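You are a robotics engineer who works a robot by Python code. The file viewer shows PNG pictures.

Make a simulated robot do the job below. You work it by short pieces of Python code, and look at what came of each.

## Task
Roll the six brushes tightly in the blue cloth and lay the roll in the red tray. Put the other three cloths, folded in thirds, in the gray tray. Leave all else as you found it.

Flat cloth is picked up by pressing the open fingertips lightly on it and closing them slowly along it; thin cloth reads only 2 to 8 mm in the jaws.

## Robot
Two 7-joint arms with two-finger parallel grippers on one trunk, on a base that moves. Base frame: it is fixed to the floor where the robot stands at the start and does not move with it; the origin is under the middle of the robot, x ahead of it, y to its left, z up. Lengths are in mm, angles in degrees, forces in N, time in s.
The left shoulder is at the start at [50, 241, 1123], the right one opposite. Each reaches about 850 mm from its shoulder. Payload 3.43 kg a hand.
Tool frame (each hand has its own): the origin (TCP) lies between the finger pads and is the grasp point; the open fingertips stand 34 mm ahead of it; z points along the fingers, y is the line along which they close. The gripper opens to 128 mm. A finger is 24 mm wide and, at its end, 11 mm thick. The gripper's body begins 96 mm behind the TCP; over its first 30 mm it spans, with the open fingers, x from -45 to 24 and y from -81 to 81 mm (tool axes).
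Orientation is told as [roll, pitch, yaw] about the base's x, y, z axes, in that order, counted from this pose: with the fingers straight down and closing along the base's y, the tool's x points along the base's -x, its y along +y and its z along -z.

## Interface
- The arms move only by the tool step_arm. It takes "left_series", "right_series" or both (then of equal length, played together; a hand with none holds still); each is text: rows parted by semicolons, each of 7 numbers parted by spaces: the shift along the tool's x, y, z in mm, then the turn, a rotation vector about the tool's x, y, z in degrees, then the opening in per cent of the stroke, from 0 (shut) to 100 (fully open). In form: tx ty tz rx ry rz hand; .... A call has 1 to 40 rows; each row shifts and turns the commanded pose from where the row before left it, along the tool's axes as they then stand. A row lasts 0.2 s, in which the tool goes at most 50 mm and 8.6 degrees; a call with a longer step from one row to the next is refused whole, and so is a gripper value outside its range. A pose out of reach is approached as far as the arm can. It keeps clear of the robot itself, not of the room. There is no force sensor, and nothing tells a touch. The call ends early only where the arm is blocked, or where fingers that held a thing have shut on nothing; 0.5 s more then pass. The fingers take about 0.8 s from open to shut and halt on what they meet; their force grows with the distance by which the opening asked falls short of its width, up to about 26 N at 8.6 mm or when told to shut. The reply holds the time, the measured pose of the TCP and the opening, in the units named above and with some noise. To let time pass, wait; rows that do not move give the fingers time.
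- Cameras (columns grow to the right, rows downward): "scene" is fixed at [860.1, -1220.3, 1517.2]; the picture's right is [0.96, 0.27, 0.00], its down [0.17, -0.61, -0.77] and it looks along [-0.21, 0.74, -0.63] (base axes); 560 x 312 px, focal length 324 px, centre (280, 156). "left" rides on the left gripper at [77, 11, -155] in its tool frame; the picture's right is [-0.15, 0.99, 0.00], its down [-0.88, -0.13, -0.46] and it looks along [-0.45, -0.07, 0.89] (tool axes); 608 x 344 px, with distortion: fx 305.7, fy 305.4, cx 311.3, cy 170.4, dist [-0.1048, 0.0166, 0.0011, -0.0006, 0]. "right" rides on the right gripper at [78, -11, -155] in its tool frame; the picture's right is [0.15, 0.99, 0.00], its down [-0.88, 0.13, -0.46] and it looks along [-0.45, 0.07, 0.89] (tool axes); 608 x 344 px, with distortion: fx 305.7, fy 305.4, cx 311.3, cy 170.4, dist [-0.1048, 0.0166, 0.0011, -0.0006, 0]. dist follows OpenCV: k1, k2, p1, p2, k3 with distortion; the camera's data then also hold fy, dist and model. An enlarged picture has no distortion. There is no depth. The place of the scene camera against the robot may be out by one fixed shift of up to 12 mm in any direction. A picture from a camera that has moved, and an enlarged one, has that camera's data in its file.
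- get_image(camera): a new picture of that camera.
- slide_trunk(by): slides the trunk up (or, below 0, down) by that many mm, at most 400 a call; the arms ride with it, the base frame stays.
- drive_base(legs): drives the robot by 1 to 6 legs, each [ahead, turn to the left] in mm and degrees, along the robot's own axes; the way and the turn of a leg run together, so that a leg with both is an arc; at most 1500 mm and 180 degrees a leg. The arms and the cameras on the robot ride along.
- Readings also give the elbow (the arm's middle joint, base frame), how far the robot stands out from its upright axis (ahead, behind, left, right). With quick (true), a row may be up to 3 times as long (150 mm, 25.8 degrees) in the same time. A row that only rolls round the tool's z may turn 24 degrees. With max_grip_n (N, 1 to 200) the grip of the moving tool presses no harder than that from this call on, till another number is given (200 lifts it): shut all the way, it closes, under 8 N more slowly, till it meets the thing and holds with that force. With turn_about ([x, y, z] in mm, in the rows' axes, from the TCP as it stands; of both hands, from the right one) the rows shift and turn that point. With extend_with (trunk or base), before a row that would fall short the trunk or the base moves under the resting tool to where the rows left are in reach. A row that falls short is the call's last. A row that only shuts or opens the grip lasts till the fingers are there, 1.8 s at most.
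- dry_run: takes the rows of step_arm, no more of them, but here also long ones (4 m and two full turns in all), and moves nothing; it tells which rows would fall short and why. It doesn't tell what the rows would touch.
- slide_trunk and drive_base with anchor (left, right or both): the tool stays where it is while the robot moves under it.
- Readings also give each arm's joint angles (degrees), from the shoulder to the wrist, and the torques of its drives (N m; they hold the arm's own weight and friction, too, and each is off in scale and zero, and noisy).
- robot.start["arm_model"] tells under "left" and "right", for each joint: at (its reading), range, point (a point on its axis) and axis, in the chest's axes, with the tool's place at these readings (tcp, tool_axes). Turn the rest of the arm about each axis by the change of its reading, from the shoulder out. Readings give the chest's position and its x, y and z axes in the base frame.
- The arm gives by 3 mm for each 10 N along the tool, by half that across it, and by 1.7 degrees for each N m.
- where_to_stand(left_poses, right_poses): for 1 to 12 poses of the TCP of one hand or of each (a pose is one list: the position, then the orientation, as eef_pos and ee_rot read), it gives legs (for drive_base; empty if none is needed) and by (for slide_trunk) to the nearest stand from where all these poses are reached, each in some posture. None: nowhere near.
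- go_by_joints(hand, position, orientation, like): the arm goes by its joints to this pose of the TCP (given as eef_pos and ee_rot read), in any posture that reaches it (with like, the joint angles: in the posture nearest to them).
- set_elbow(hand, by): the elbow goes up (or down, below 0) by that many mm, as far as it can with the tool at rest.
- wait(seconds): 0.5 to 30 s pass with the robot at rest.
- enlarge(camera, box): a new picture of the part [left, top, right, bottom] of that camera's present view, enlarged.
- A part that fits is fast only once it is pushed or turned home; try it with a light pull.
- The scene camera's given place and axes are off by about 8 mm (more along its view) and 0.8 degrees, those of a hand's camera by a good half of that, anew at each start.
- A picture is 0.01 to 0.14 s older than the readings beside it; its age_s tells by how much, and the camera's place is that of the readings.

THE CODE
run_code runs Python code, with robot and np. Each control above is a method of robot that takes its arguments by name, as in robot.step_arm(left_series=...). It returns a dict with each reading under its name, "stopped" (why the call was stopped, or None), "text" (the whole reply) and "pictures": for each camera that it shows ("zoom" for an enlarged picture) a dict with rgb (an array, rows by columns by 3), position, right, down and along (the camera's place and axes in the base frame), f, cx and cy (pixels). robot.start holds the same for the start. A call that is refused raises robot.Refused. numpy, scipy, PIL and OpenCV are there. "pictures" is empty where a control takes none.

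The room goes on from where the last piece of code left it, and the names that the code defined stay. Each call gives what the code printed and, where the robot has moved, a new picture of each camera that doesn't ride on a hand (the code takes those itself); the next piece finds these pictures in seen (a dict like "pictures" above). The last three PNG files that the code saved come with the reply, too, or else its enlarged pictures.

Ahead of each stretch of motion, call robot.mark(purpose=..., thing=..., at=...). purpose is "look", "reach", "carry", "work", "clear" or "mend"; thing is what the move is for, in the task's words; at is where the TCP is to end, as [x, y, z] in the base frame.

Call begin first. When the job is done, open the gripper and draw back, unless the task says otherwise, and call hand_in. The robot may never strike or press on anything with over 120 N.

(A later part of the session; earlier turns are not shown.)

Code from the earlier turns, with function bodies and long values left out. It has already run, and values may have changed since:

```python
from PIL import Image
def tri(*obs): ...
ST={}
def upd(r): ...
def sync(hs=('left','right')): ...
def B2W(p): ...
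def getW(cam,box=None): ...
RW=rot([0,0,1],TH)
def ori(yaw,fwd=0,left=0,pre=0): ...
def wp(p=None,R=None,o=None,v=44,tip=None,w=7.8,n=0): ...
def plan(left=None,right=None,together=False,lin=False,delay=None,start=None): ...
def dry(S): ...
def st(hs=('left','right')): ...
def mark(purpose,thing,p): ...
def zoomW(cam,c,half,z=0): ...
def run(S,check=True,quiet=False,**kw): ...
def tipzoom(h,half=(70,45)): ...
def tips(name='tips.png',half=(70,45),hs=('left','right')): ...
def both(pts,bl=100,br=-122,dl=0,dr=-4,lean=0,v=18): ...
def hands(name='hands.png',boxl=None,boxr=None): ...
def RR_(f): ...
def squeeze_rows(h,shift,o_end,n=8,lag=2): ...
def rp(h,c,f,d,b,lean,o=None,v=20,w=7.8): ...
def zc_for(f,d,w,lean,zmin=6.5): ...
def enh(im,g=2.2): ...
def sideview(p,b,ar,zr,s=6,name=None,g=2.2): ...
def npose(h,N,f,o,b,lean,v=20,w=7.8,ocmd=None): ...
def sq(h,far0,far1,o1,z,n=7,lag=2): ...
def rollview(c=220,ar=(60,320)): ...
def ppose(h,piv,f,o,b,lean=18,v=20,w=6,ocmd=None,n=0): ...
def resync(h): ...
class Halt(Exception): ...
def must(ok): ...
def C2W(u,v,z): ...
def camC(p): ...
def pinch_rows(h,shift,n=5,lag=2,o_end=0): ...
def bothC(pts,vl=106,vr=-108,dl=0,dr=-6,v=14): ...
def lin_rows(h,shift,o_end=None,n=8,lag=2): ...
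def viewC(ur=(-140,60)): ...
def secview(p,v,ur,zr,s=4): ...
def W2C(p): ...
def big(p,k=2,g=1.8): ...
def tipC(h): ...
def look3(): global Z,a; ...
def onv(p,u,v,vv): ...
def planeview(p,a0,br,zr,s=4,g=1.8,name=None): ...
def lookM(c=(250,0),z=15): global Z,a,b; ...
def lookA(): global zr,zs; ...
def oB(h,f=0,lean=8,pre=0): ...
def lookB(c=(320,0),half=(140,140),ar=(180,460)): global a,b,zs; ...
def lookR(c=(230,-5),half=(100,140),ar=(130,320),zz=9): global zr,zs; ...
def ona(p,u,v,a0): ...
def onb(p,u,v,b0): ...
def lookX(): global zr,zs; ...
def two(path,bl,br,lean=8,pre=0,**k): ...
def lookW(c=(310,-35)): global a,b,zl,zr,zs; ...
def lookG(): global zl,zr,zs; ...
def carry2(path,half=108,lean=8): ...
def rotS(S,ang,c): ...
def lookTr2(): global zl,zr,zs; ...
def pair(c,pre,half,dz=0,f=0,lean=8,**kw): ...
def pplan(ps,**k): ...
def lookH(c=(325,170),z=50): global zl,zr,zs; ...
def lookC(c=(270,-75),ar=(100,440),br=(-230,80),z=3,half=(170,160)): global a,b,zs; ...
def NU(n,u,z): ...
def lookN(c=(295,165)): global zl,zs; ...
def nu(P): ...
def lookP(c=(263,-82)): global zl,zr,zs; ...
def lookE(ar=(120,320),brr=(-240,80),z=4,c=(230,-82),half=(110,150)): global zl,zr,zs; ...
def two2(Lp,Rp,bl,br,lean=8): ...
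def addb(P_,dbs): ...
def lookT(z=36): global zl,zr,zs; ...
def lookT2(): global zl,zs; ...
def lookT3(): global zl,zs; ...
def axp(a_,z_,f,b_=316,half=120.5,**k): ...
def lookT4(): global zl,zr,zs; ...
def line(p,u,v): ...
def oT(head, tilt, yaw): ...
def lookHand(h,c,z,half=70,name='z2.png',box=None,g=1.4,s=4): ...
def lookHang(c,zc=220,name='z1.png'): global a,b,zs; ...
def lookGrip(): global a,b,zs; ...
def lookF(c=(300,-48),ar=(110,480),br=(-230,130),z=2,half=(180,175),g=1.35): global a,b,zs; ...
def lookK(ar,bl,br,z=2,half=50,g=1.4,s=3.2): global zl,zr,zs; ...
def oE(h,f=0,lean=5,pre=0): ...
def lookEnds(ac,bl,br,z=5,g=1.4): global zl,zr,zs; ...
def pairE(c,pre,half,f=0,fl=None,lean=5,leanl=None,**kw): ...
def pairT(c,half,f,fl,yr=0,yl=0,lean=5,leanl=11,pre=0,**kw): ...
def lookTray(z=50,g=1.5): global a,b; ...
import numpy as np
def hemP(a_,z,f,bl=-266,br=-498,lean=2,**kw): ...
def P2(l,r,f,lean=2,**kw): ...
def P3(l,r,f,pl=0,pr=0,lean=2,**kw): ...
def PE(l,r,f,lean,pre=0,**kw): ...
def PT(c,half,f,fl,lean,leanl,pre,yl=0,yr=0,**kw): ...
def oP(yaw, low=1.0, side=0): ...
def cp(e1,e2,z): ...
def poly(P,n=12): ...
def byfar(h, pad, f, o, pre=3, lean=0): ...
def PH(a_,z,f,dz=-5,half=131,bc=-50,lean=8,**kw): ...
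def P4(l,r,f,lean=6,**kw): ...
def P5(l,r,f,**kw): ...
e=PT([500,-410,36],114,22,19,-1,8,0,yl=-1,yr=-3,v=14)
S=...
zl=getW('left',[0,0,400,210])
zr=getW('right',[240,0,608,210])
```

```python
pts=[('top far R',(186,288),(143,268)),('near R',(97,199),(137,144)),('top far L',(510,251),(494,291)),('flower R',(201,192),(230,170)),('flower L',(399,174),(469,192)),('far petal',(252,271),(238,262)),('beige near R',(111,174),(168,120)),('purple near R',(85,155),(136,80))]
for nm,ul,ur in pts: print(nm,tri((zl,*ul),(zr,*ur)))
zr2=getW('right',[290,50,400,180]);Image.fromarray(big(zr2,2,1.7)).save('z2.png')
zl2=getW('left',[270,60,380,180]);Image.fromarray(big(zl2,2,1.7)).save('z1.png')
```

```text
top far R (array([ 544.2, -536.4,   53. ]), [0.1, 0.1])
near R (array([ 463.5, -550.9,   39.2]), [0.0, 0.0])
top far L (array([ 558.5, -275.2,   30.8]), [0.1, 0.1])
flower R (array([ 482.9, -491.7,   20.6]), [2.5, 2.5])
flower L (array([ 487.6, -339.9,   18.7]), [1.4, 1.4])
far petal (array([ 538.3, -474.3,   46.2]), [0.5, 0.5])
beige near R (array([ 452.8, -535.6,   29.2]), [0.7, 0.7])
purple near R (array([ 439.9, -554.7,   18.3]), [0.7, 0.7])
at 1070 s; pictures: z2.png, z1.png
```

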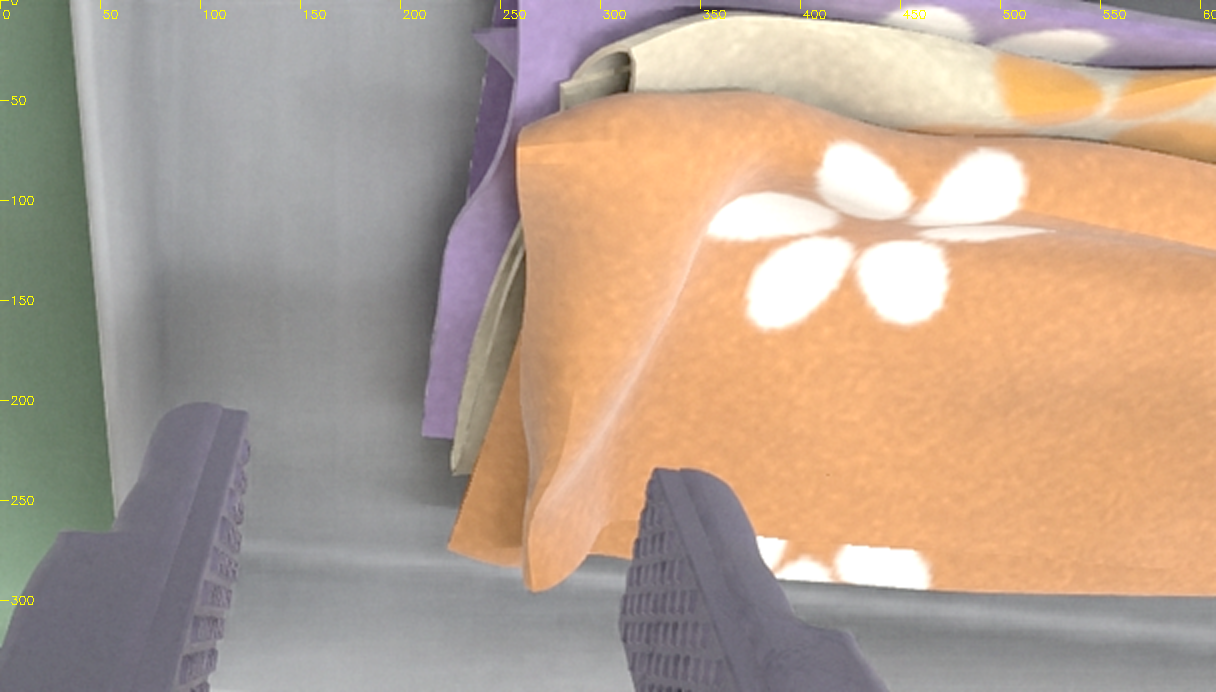

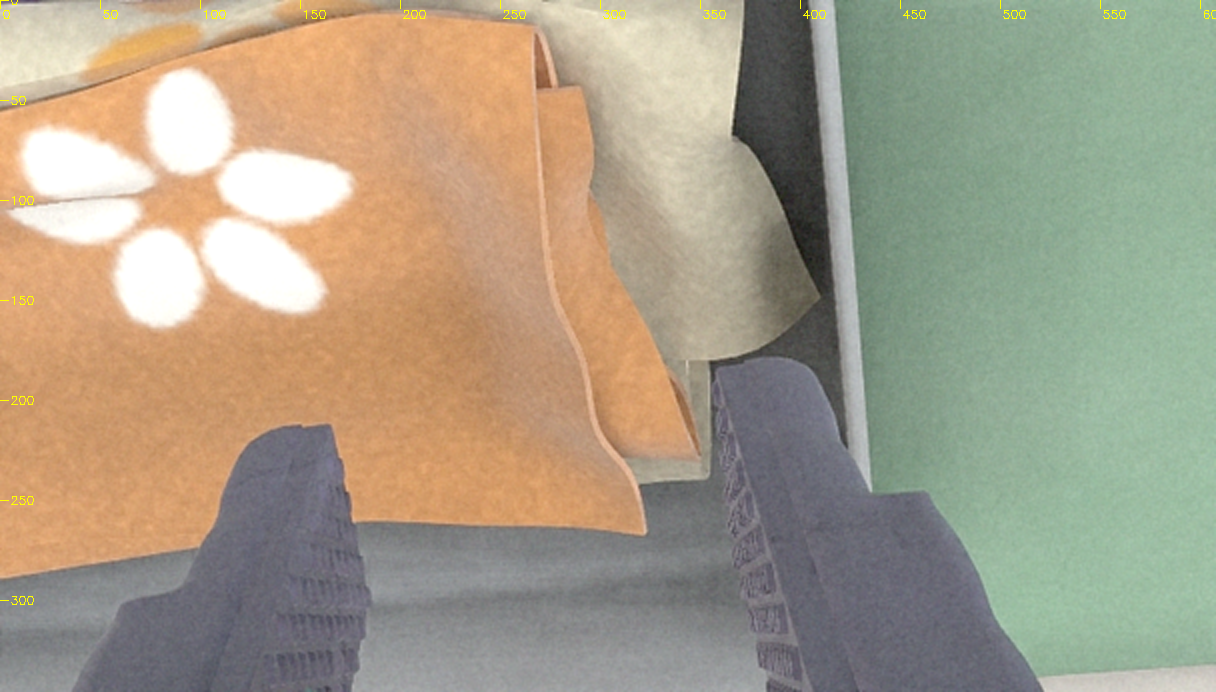

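```python
mark('work','orange cloth, smooth its ends flat',[510,-570,70])
Rl=ori(0,fwd=19,left=-10);Rr=ori(-10,fwd=25,left=-2)
S=plan(left=[wp(tip=[502,-315,60],R=Rl,o=0,v=24),wp(tip=[510,-318,34],v=14),wp(tip=[510,-318,22.5],v=6)],
       right=[wp(tip=[512,-490,72],R=Rr,o=0,v=24),wp(tip=[524,-478,44],v=14),wp(tip=[526,-484,33],v=6)],together=True)
print(dry(S));must(run(S))
S=plan(right=[wp(tip=[528,-510,30],v=8),wp(tip=[528,-572,29],v=9),wp(tip=[512,-574,72],v=24)])
print(dry(S));must(run(S))
zl=getW('left',[0,0,400,210]);zr=getW('right',[240,0,608,210])
Image.fromarray(big(zl,2,1.5)).save('z1.png');Image.fromarray(big(zr,2,1.5)).save('z2.png');st()
```

```text
every row is in reach
left tip [ 510.1 -317.9   22.8] err [0.1 0.1 0.2] rerr 0.2 open 0.0 q [89, -7, -103, 34, -89, 62, -126] t 1072.5
right tip [ 525.  -484.    32.5] err [-0.8 -0.  -0.4] rerr 0.4 open 0.0 q [90, 15, -102, 41, -90, 58, -154] t 1072.5
every row is in reach
right tip [ 512.  -574.5   72.8] err [ 0.1 -0.5  0.8] rerr 0.3 open 0.0 q [92, 22, -98, 38, -86, 62, -166] t 1075.7
left tip [ 510.1 -317.7   22.9] err [0.1 0.3 0.3] rerr 0.1 open 0.0 q [89, -7, -103, 34, -89, 62, -126] t 1075.7
right tip [ 512.  -574.5   72.8] err [ 0.1 -0.5  0.8] rerr 0.3 open 0.0 q [92, 22, -98, 38, -86, 62, -166] t 1075.7
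at 1076 s; pictures: scene, z1.png, z2.png
```

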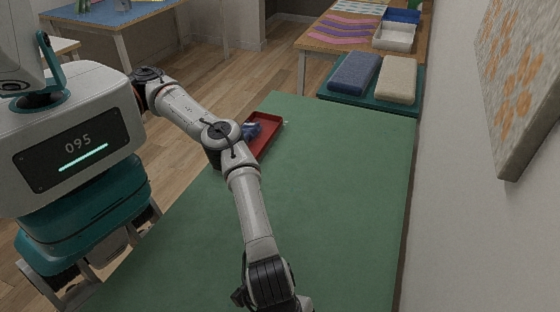

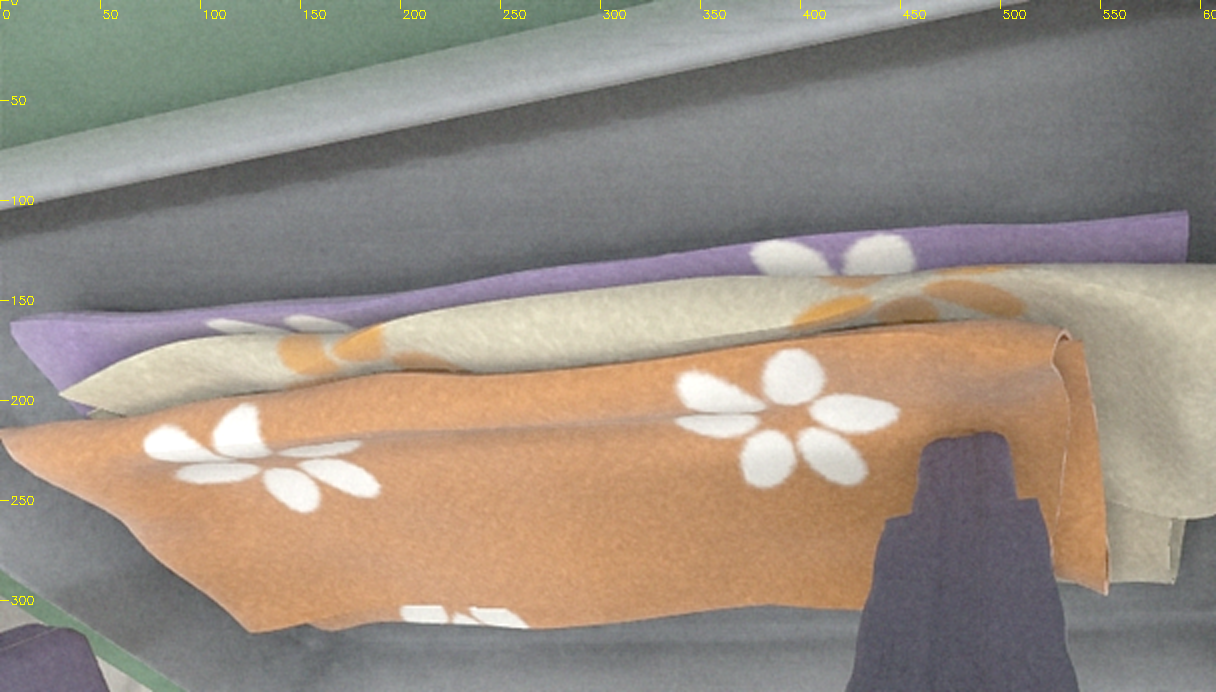

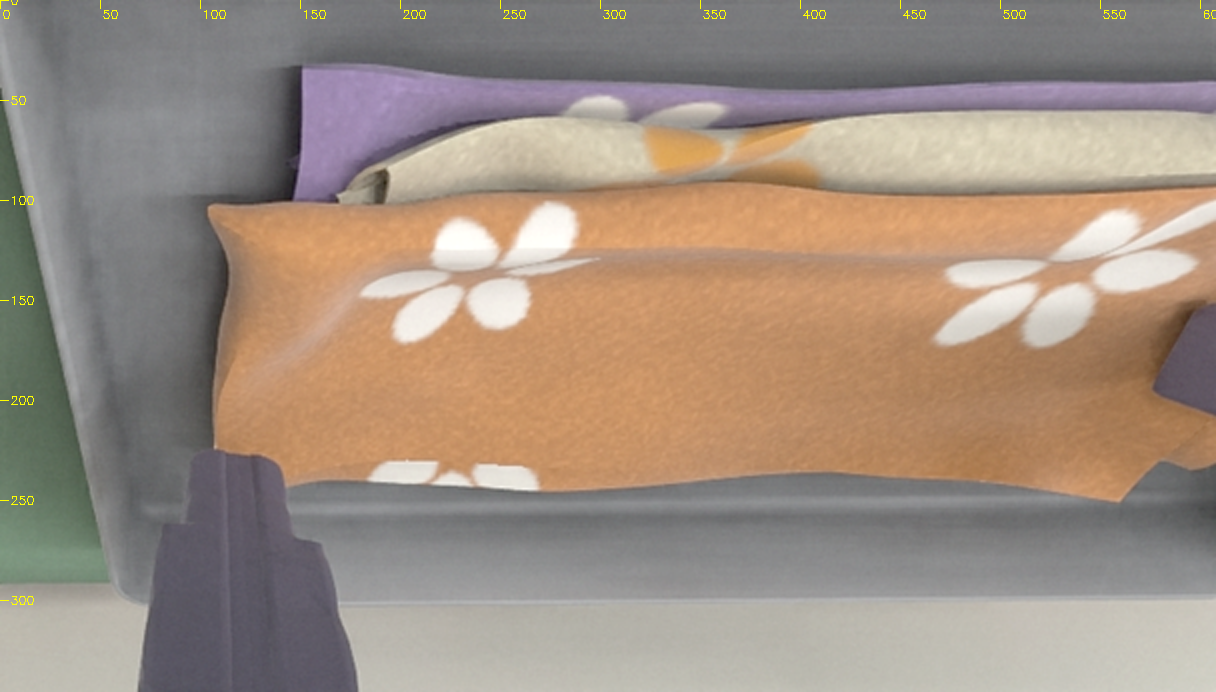

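```python
mark('clear','orange cloth',[460,-275,140])
S=plan(left=[wp(tip=[510,-308,25],v=6),wp(tip=[508,-288,27],v=8),wp(tip=[475,-278,108],o=30,v=24)],right=[wp(tip=[478,-566,112],o=30,v=10)])
print(dry(S));must(run(S))
lookTray(25)
zl=getW('left',[0,0,400,210]);zr=getW('right',[240,0,608,210])
Image.fromarray(big(zl,2,1.5)).save('z1.png');Image.fromarray(big(zr,2,1.5)).save('z2.png')
```

```text
every row is in reach
left tip [ 475.3 -277.7  108.2] err [0.2 0.3 0.1] rerr 0.2 open 30.2 q [102, 8, -104, 62, -88, 68, -114] t 1077.9
right tip [ 477.8 -565.9  112.3] err [-0.2  0.2  0.3] rerr 0.2 open 30.1 q [98, 32, -100, 57, -89, 65, -156] t 1077.9
at 1078 s; pictures: scene, top.png, z1.png, z2.png
```

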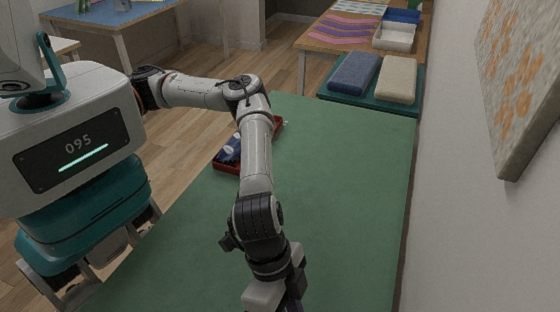

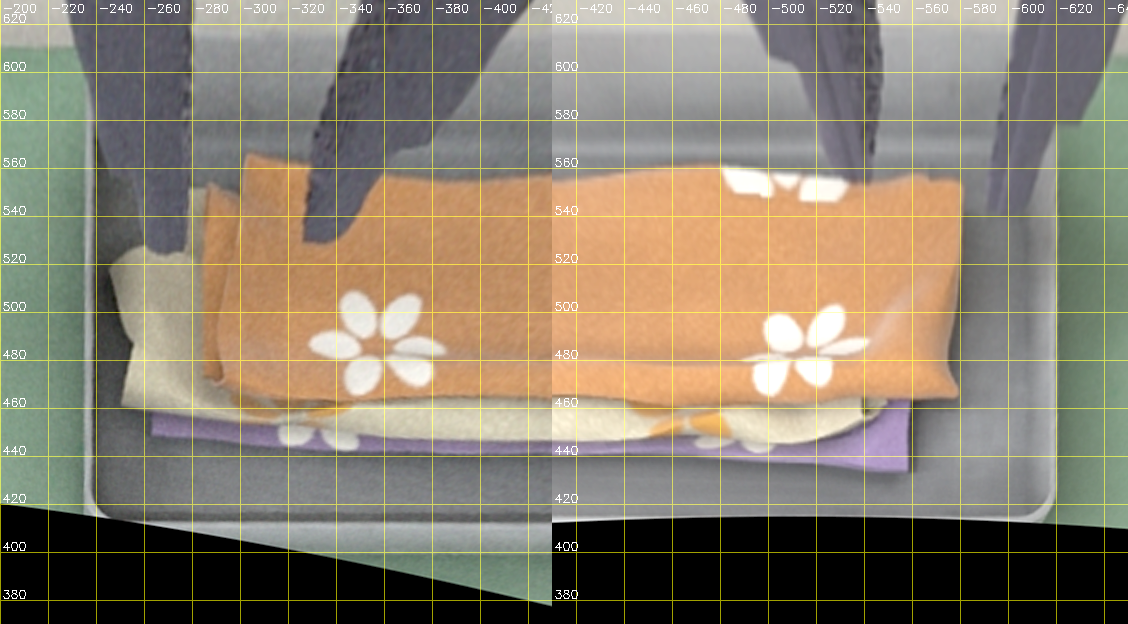

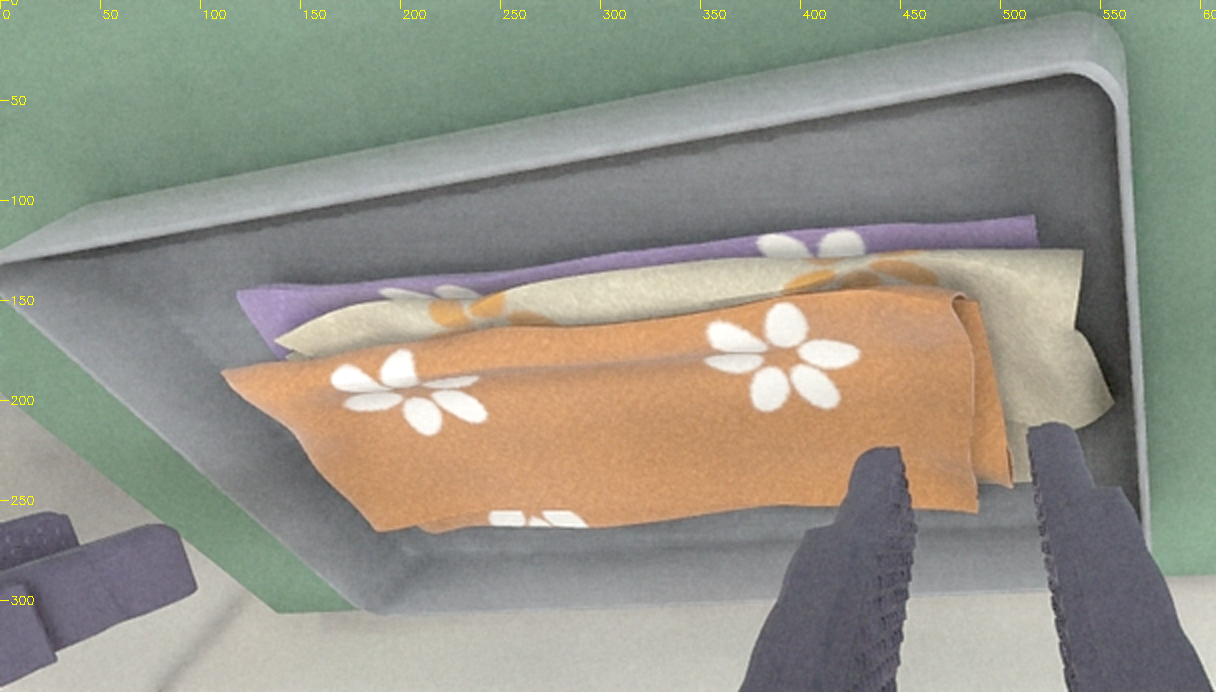

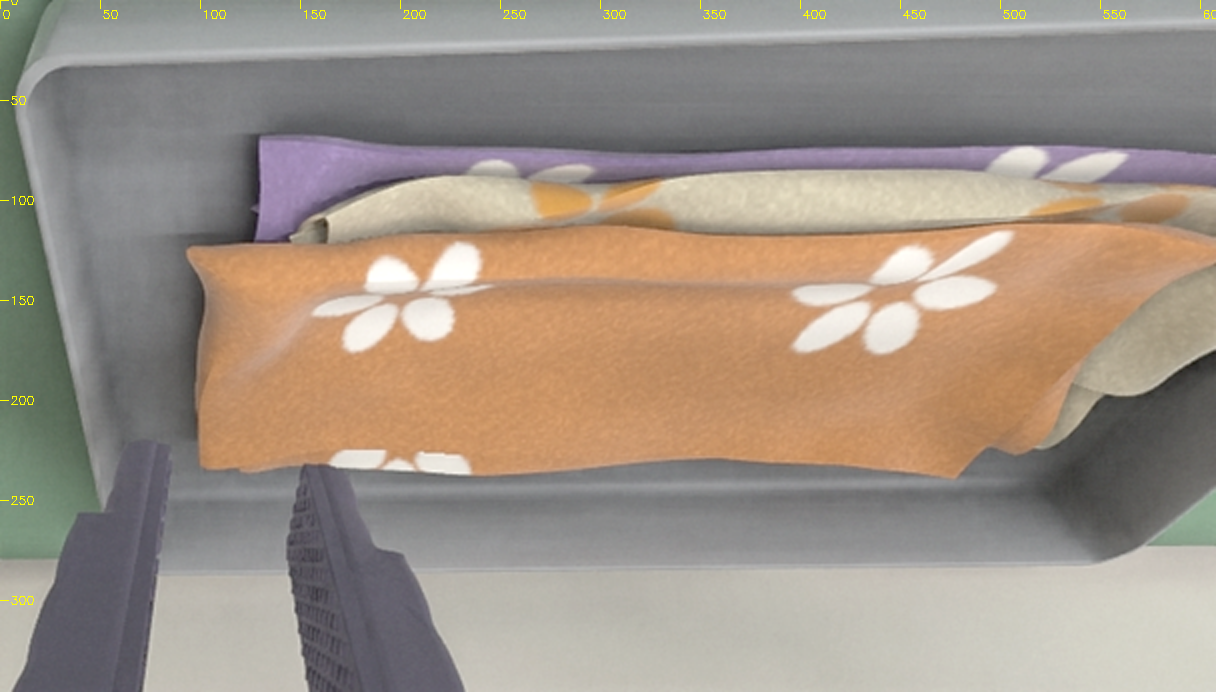

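```python
pts=[('top far R',(189,265),(101,233)),('near R',(111,187),(94,126)),('top far L',(488,256),(477,238)),('far petal',(252,259),(221,230)),('beige near R',(138,170),(164,108))]
for nm,ul,ur in pts: print(nm,tri((zl,*ul),(zr,*ur)))
s_=getW('scene');Image.fromarray(big(s_,2,1.3)).save('z1.png')
```

```text
top far R (array([ 548.1, -578.6,   31.4]), [0.2, 0.2])
near R (array([ 462.6, -577.9,   31.1]), [0.3, 0.3])
top far L (array([ 566.2, -303. ,   25.3]), [0.3, 0.3])
far petal (array([ 536.7, -496.6,   41.8]), [0.0, 0.0])
beige near R (array([ 451.7, -539.2,   32.4]), [0.5, 0.5])
at 1078 s; pictures: z1.png
```

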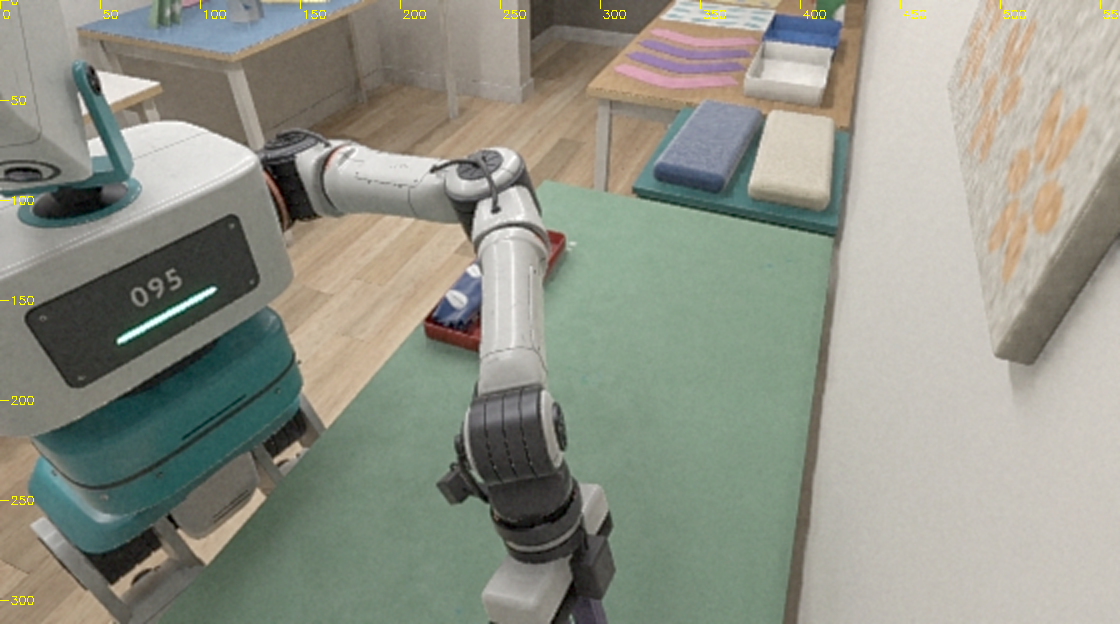

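```python
mark('clear','folded cloths in the gray tray',[230,-360,205])
S=plan(left=[wp(tip=[220,-190,165],R=oE('left',f=8,lean=3,pre=-5),o=80)],right=[wp(tip=[215,-520,165],R=oE('right',f=8,lean=3,pre=-15),o=80)],together=True)
print(dry(S));must(run(S))
zs=zoomW('scene',(88,330),(90,200),25);Image.fromarray(big(zs,2,1.6)).save('z1.png');a,b=hands()
```

```text
every row is in reach
left tip [ 220.7 -189.9  165.1] err [0.5 0.1 0.1] rerr 0.3 open 80.2 q [117, 24, -97, 115, -74, 82, -84] t 1080.0
right tip [ 214.4 -520.5  165.4] err [-0.8 -0.5  0.4] rerr 0.4 open 80.2 q [114, 62, -99, 111, -80, 90, -129] t 1080.0
at 1080 s; pictures: scene, z1.png, hands.png
```

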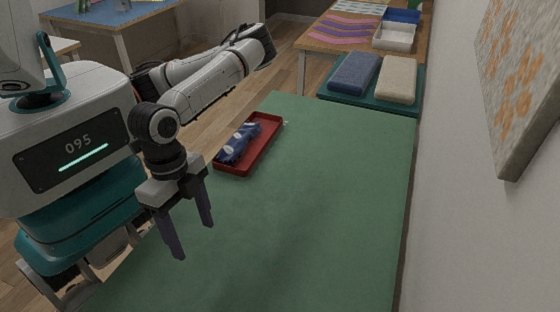

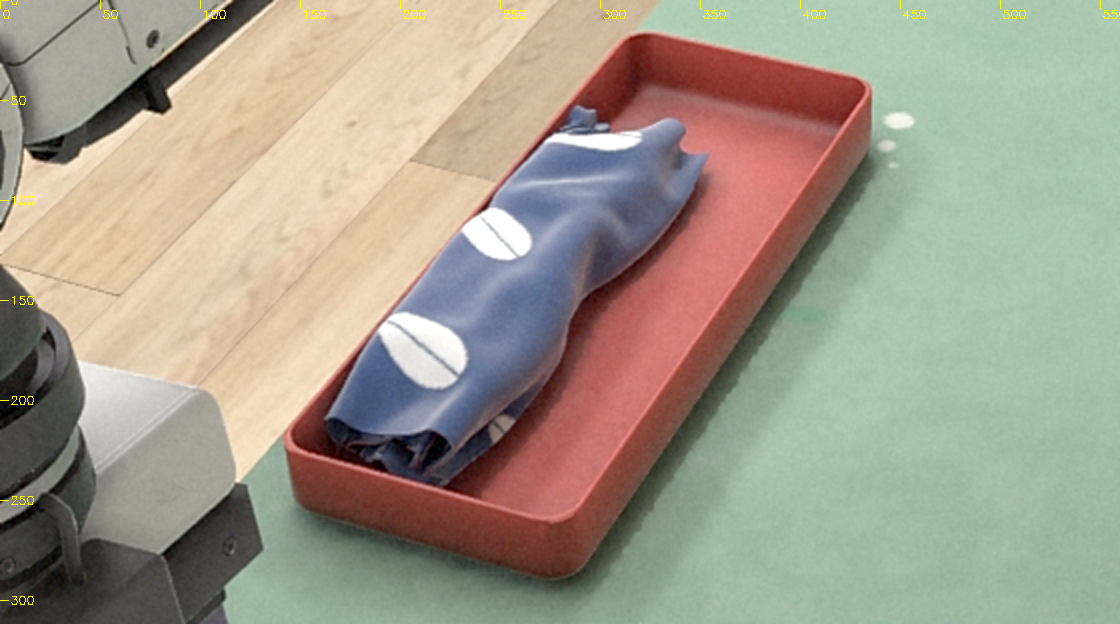

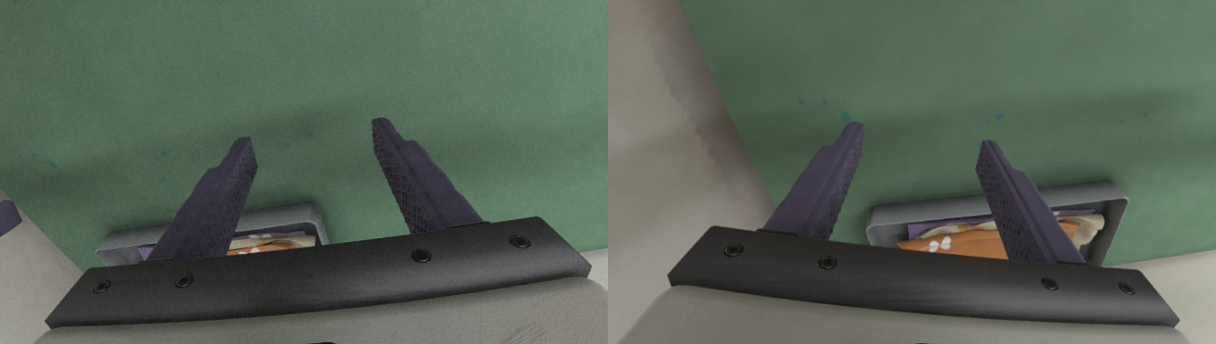

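Request:
hand_in()

```text
Handed in.
```

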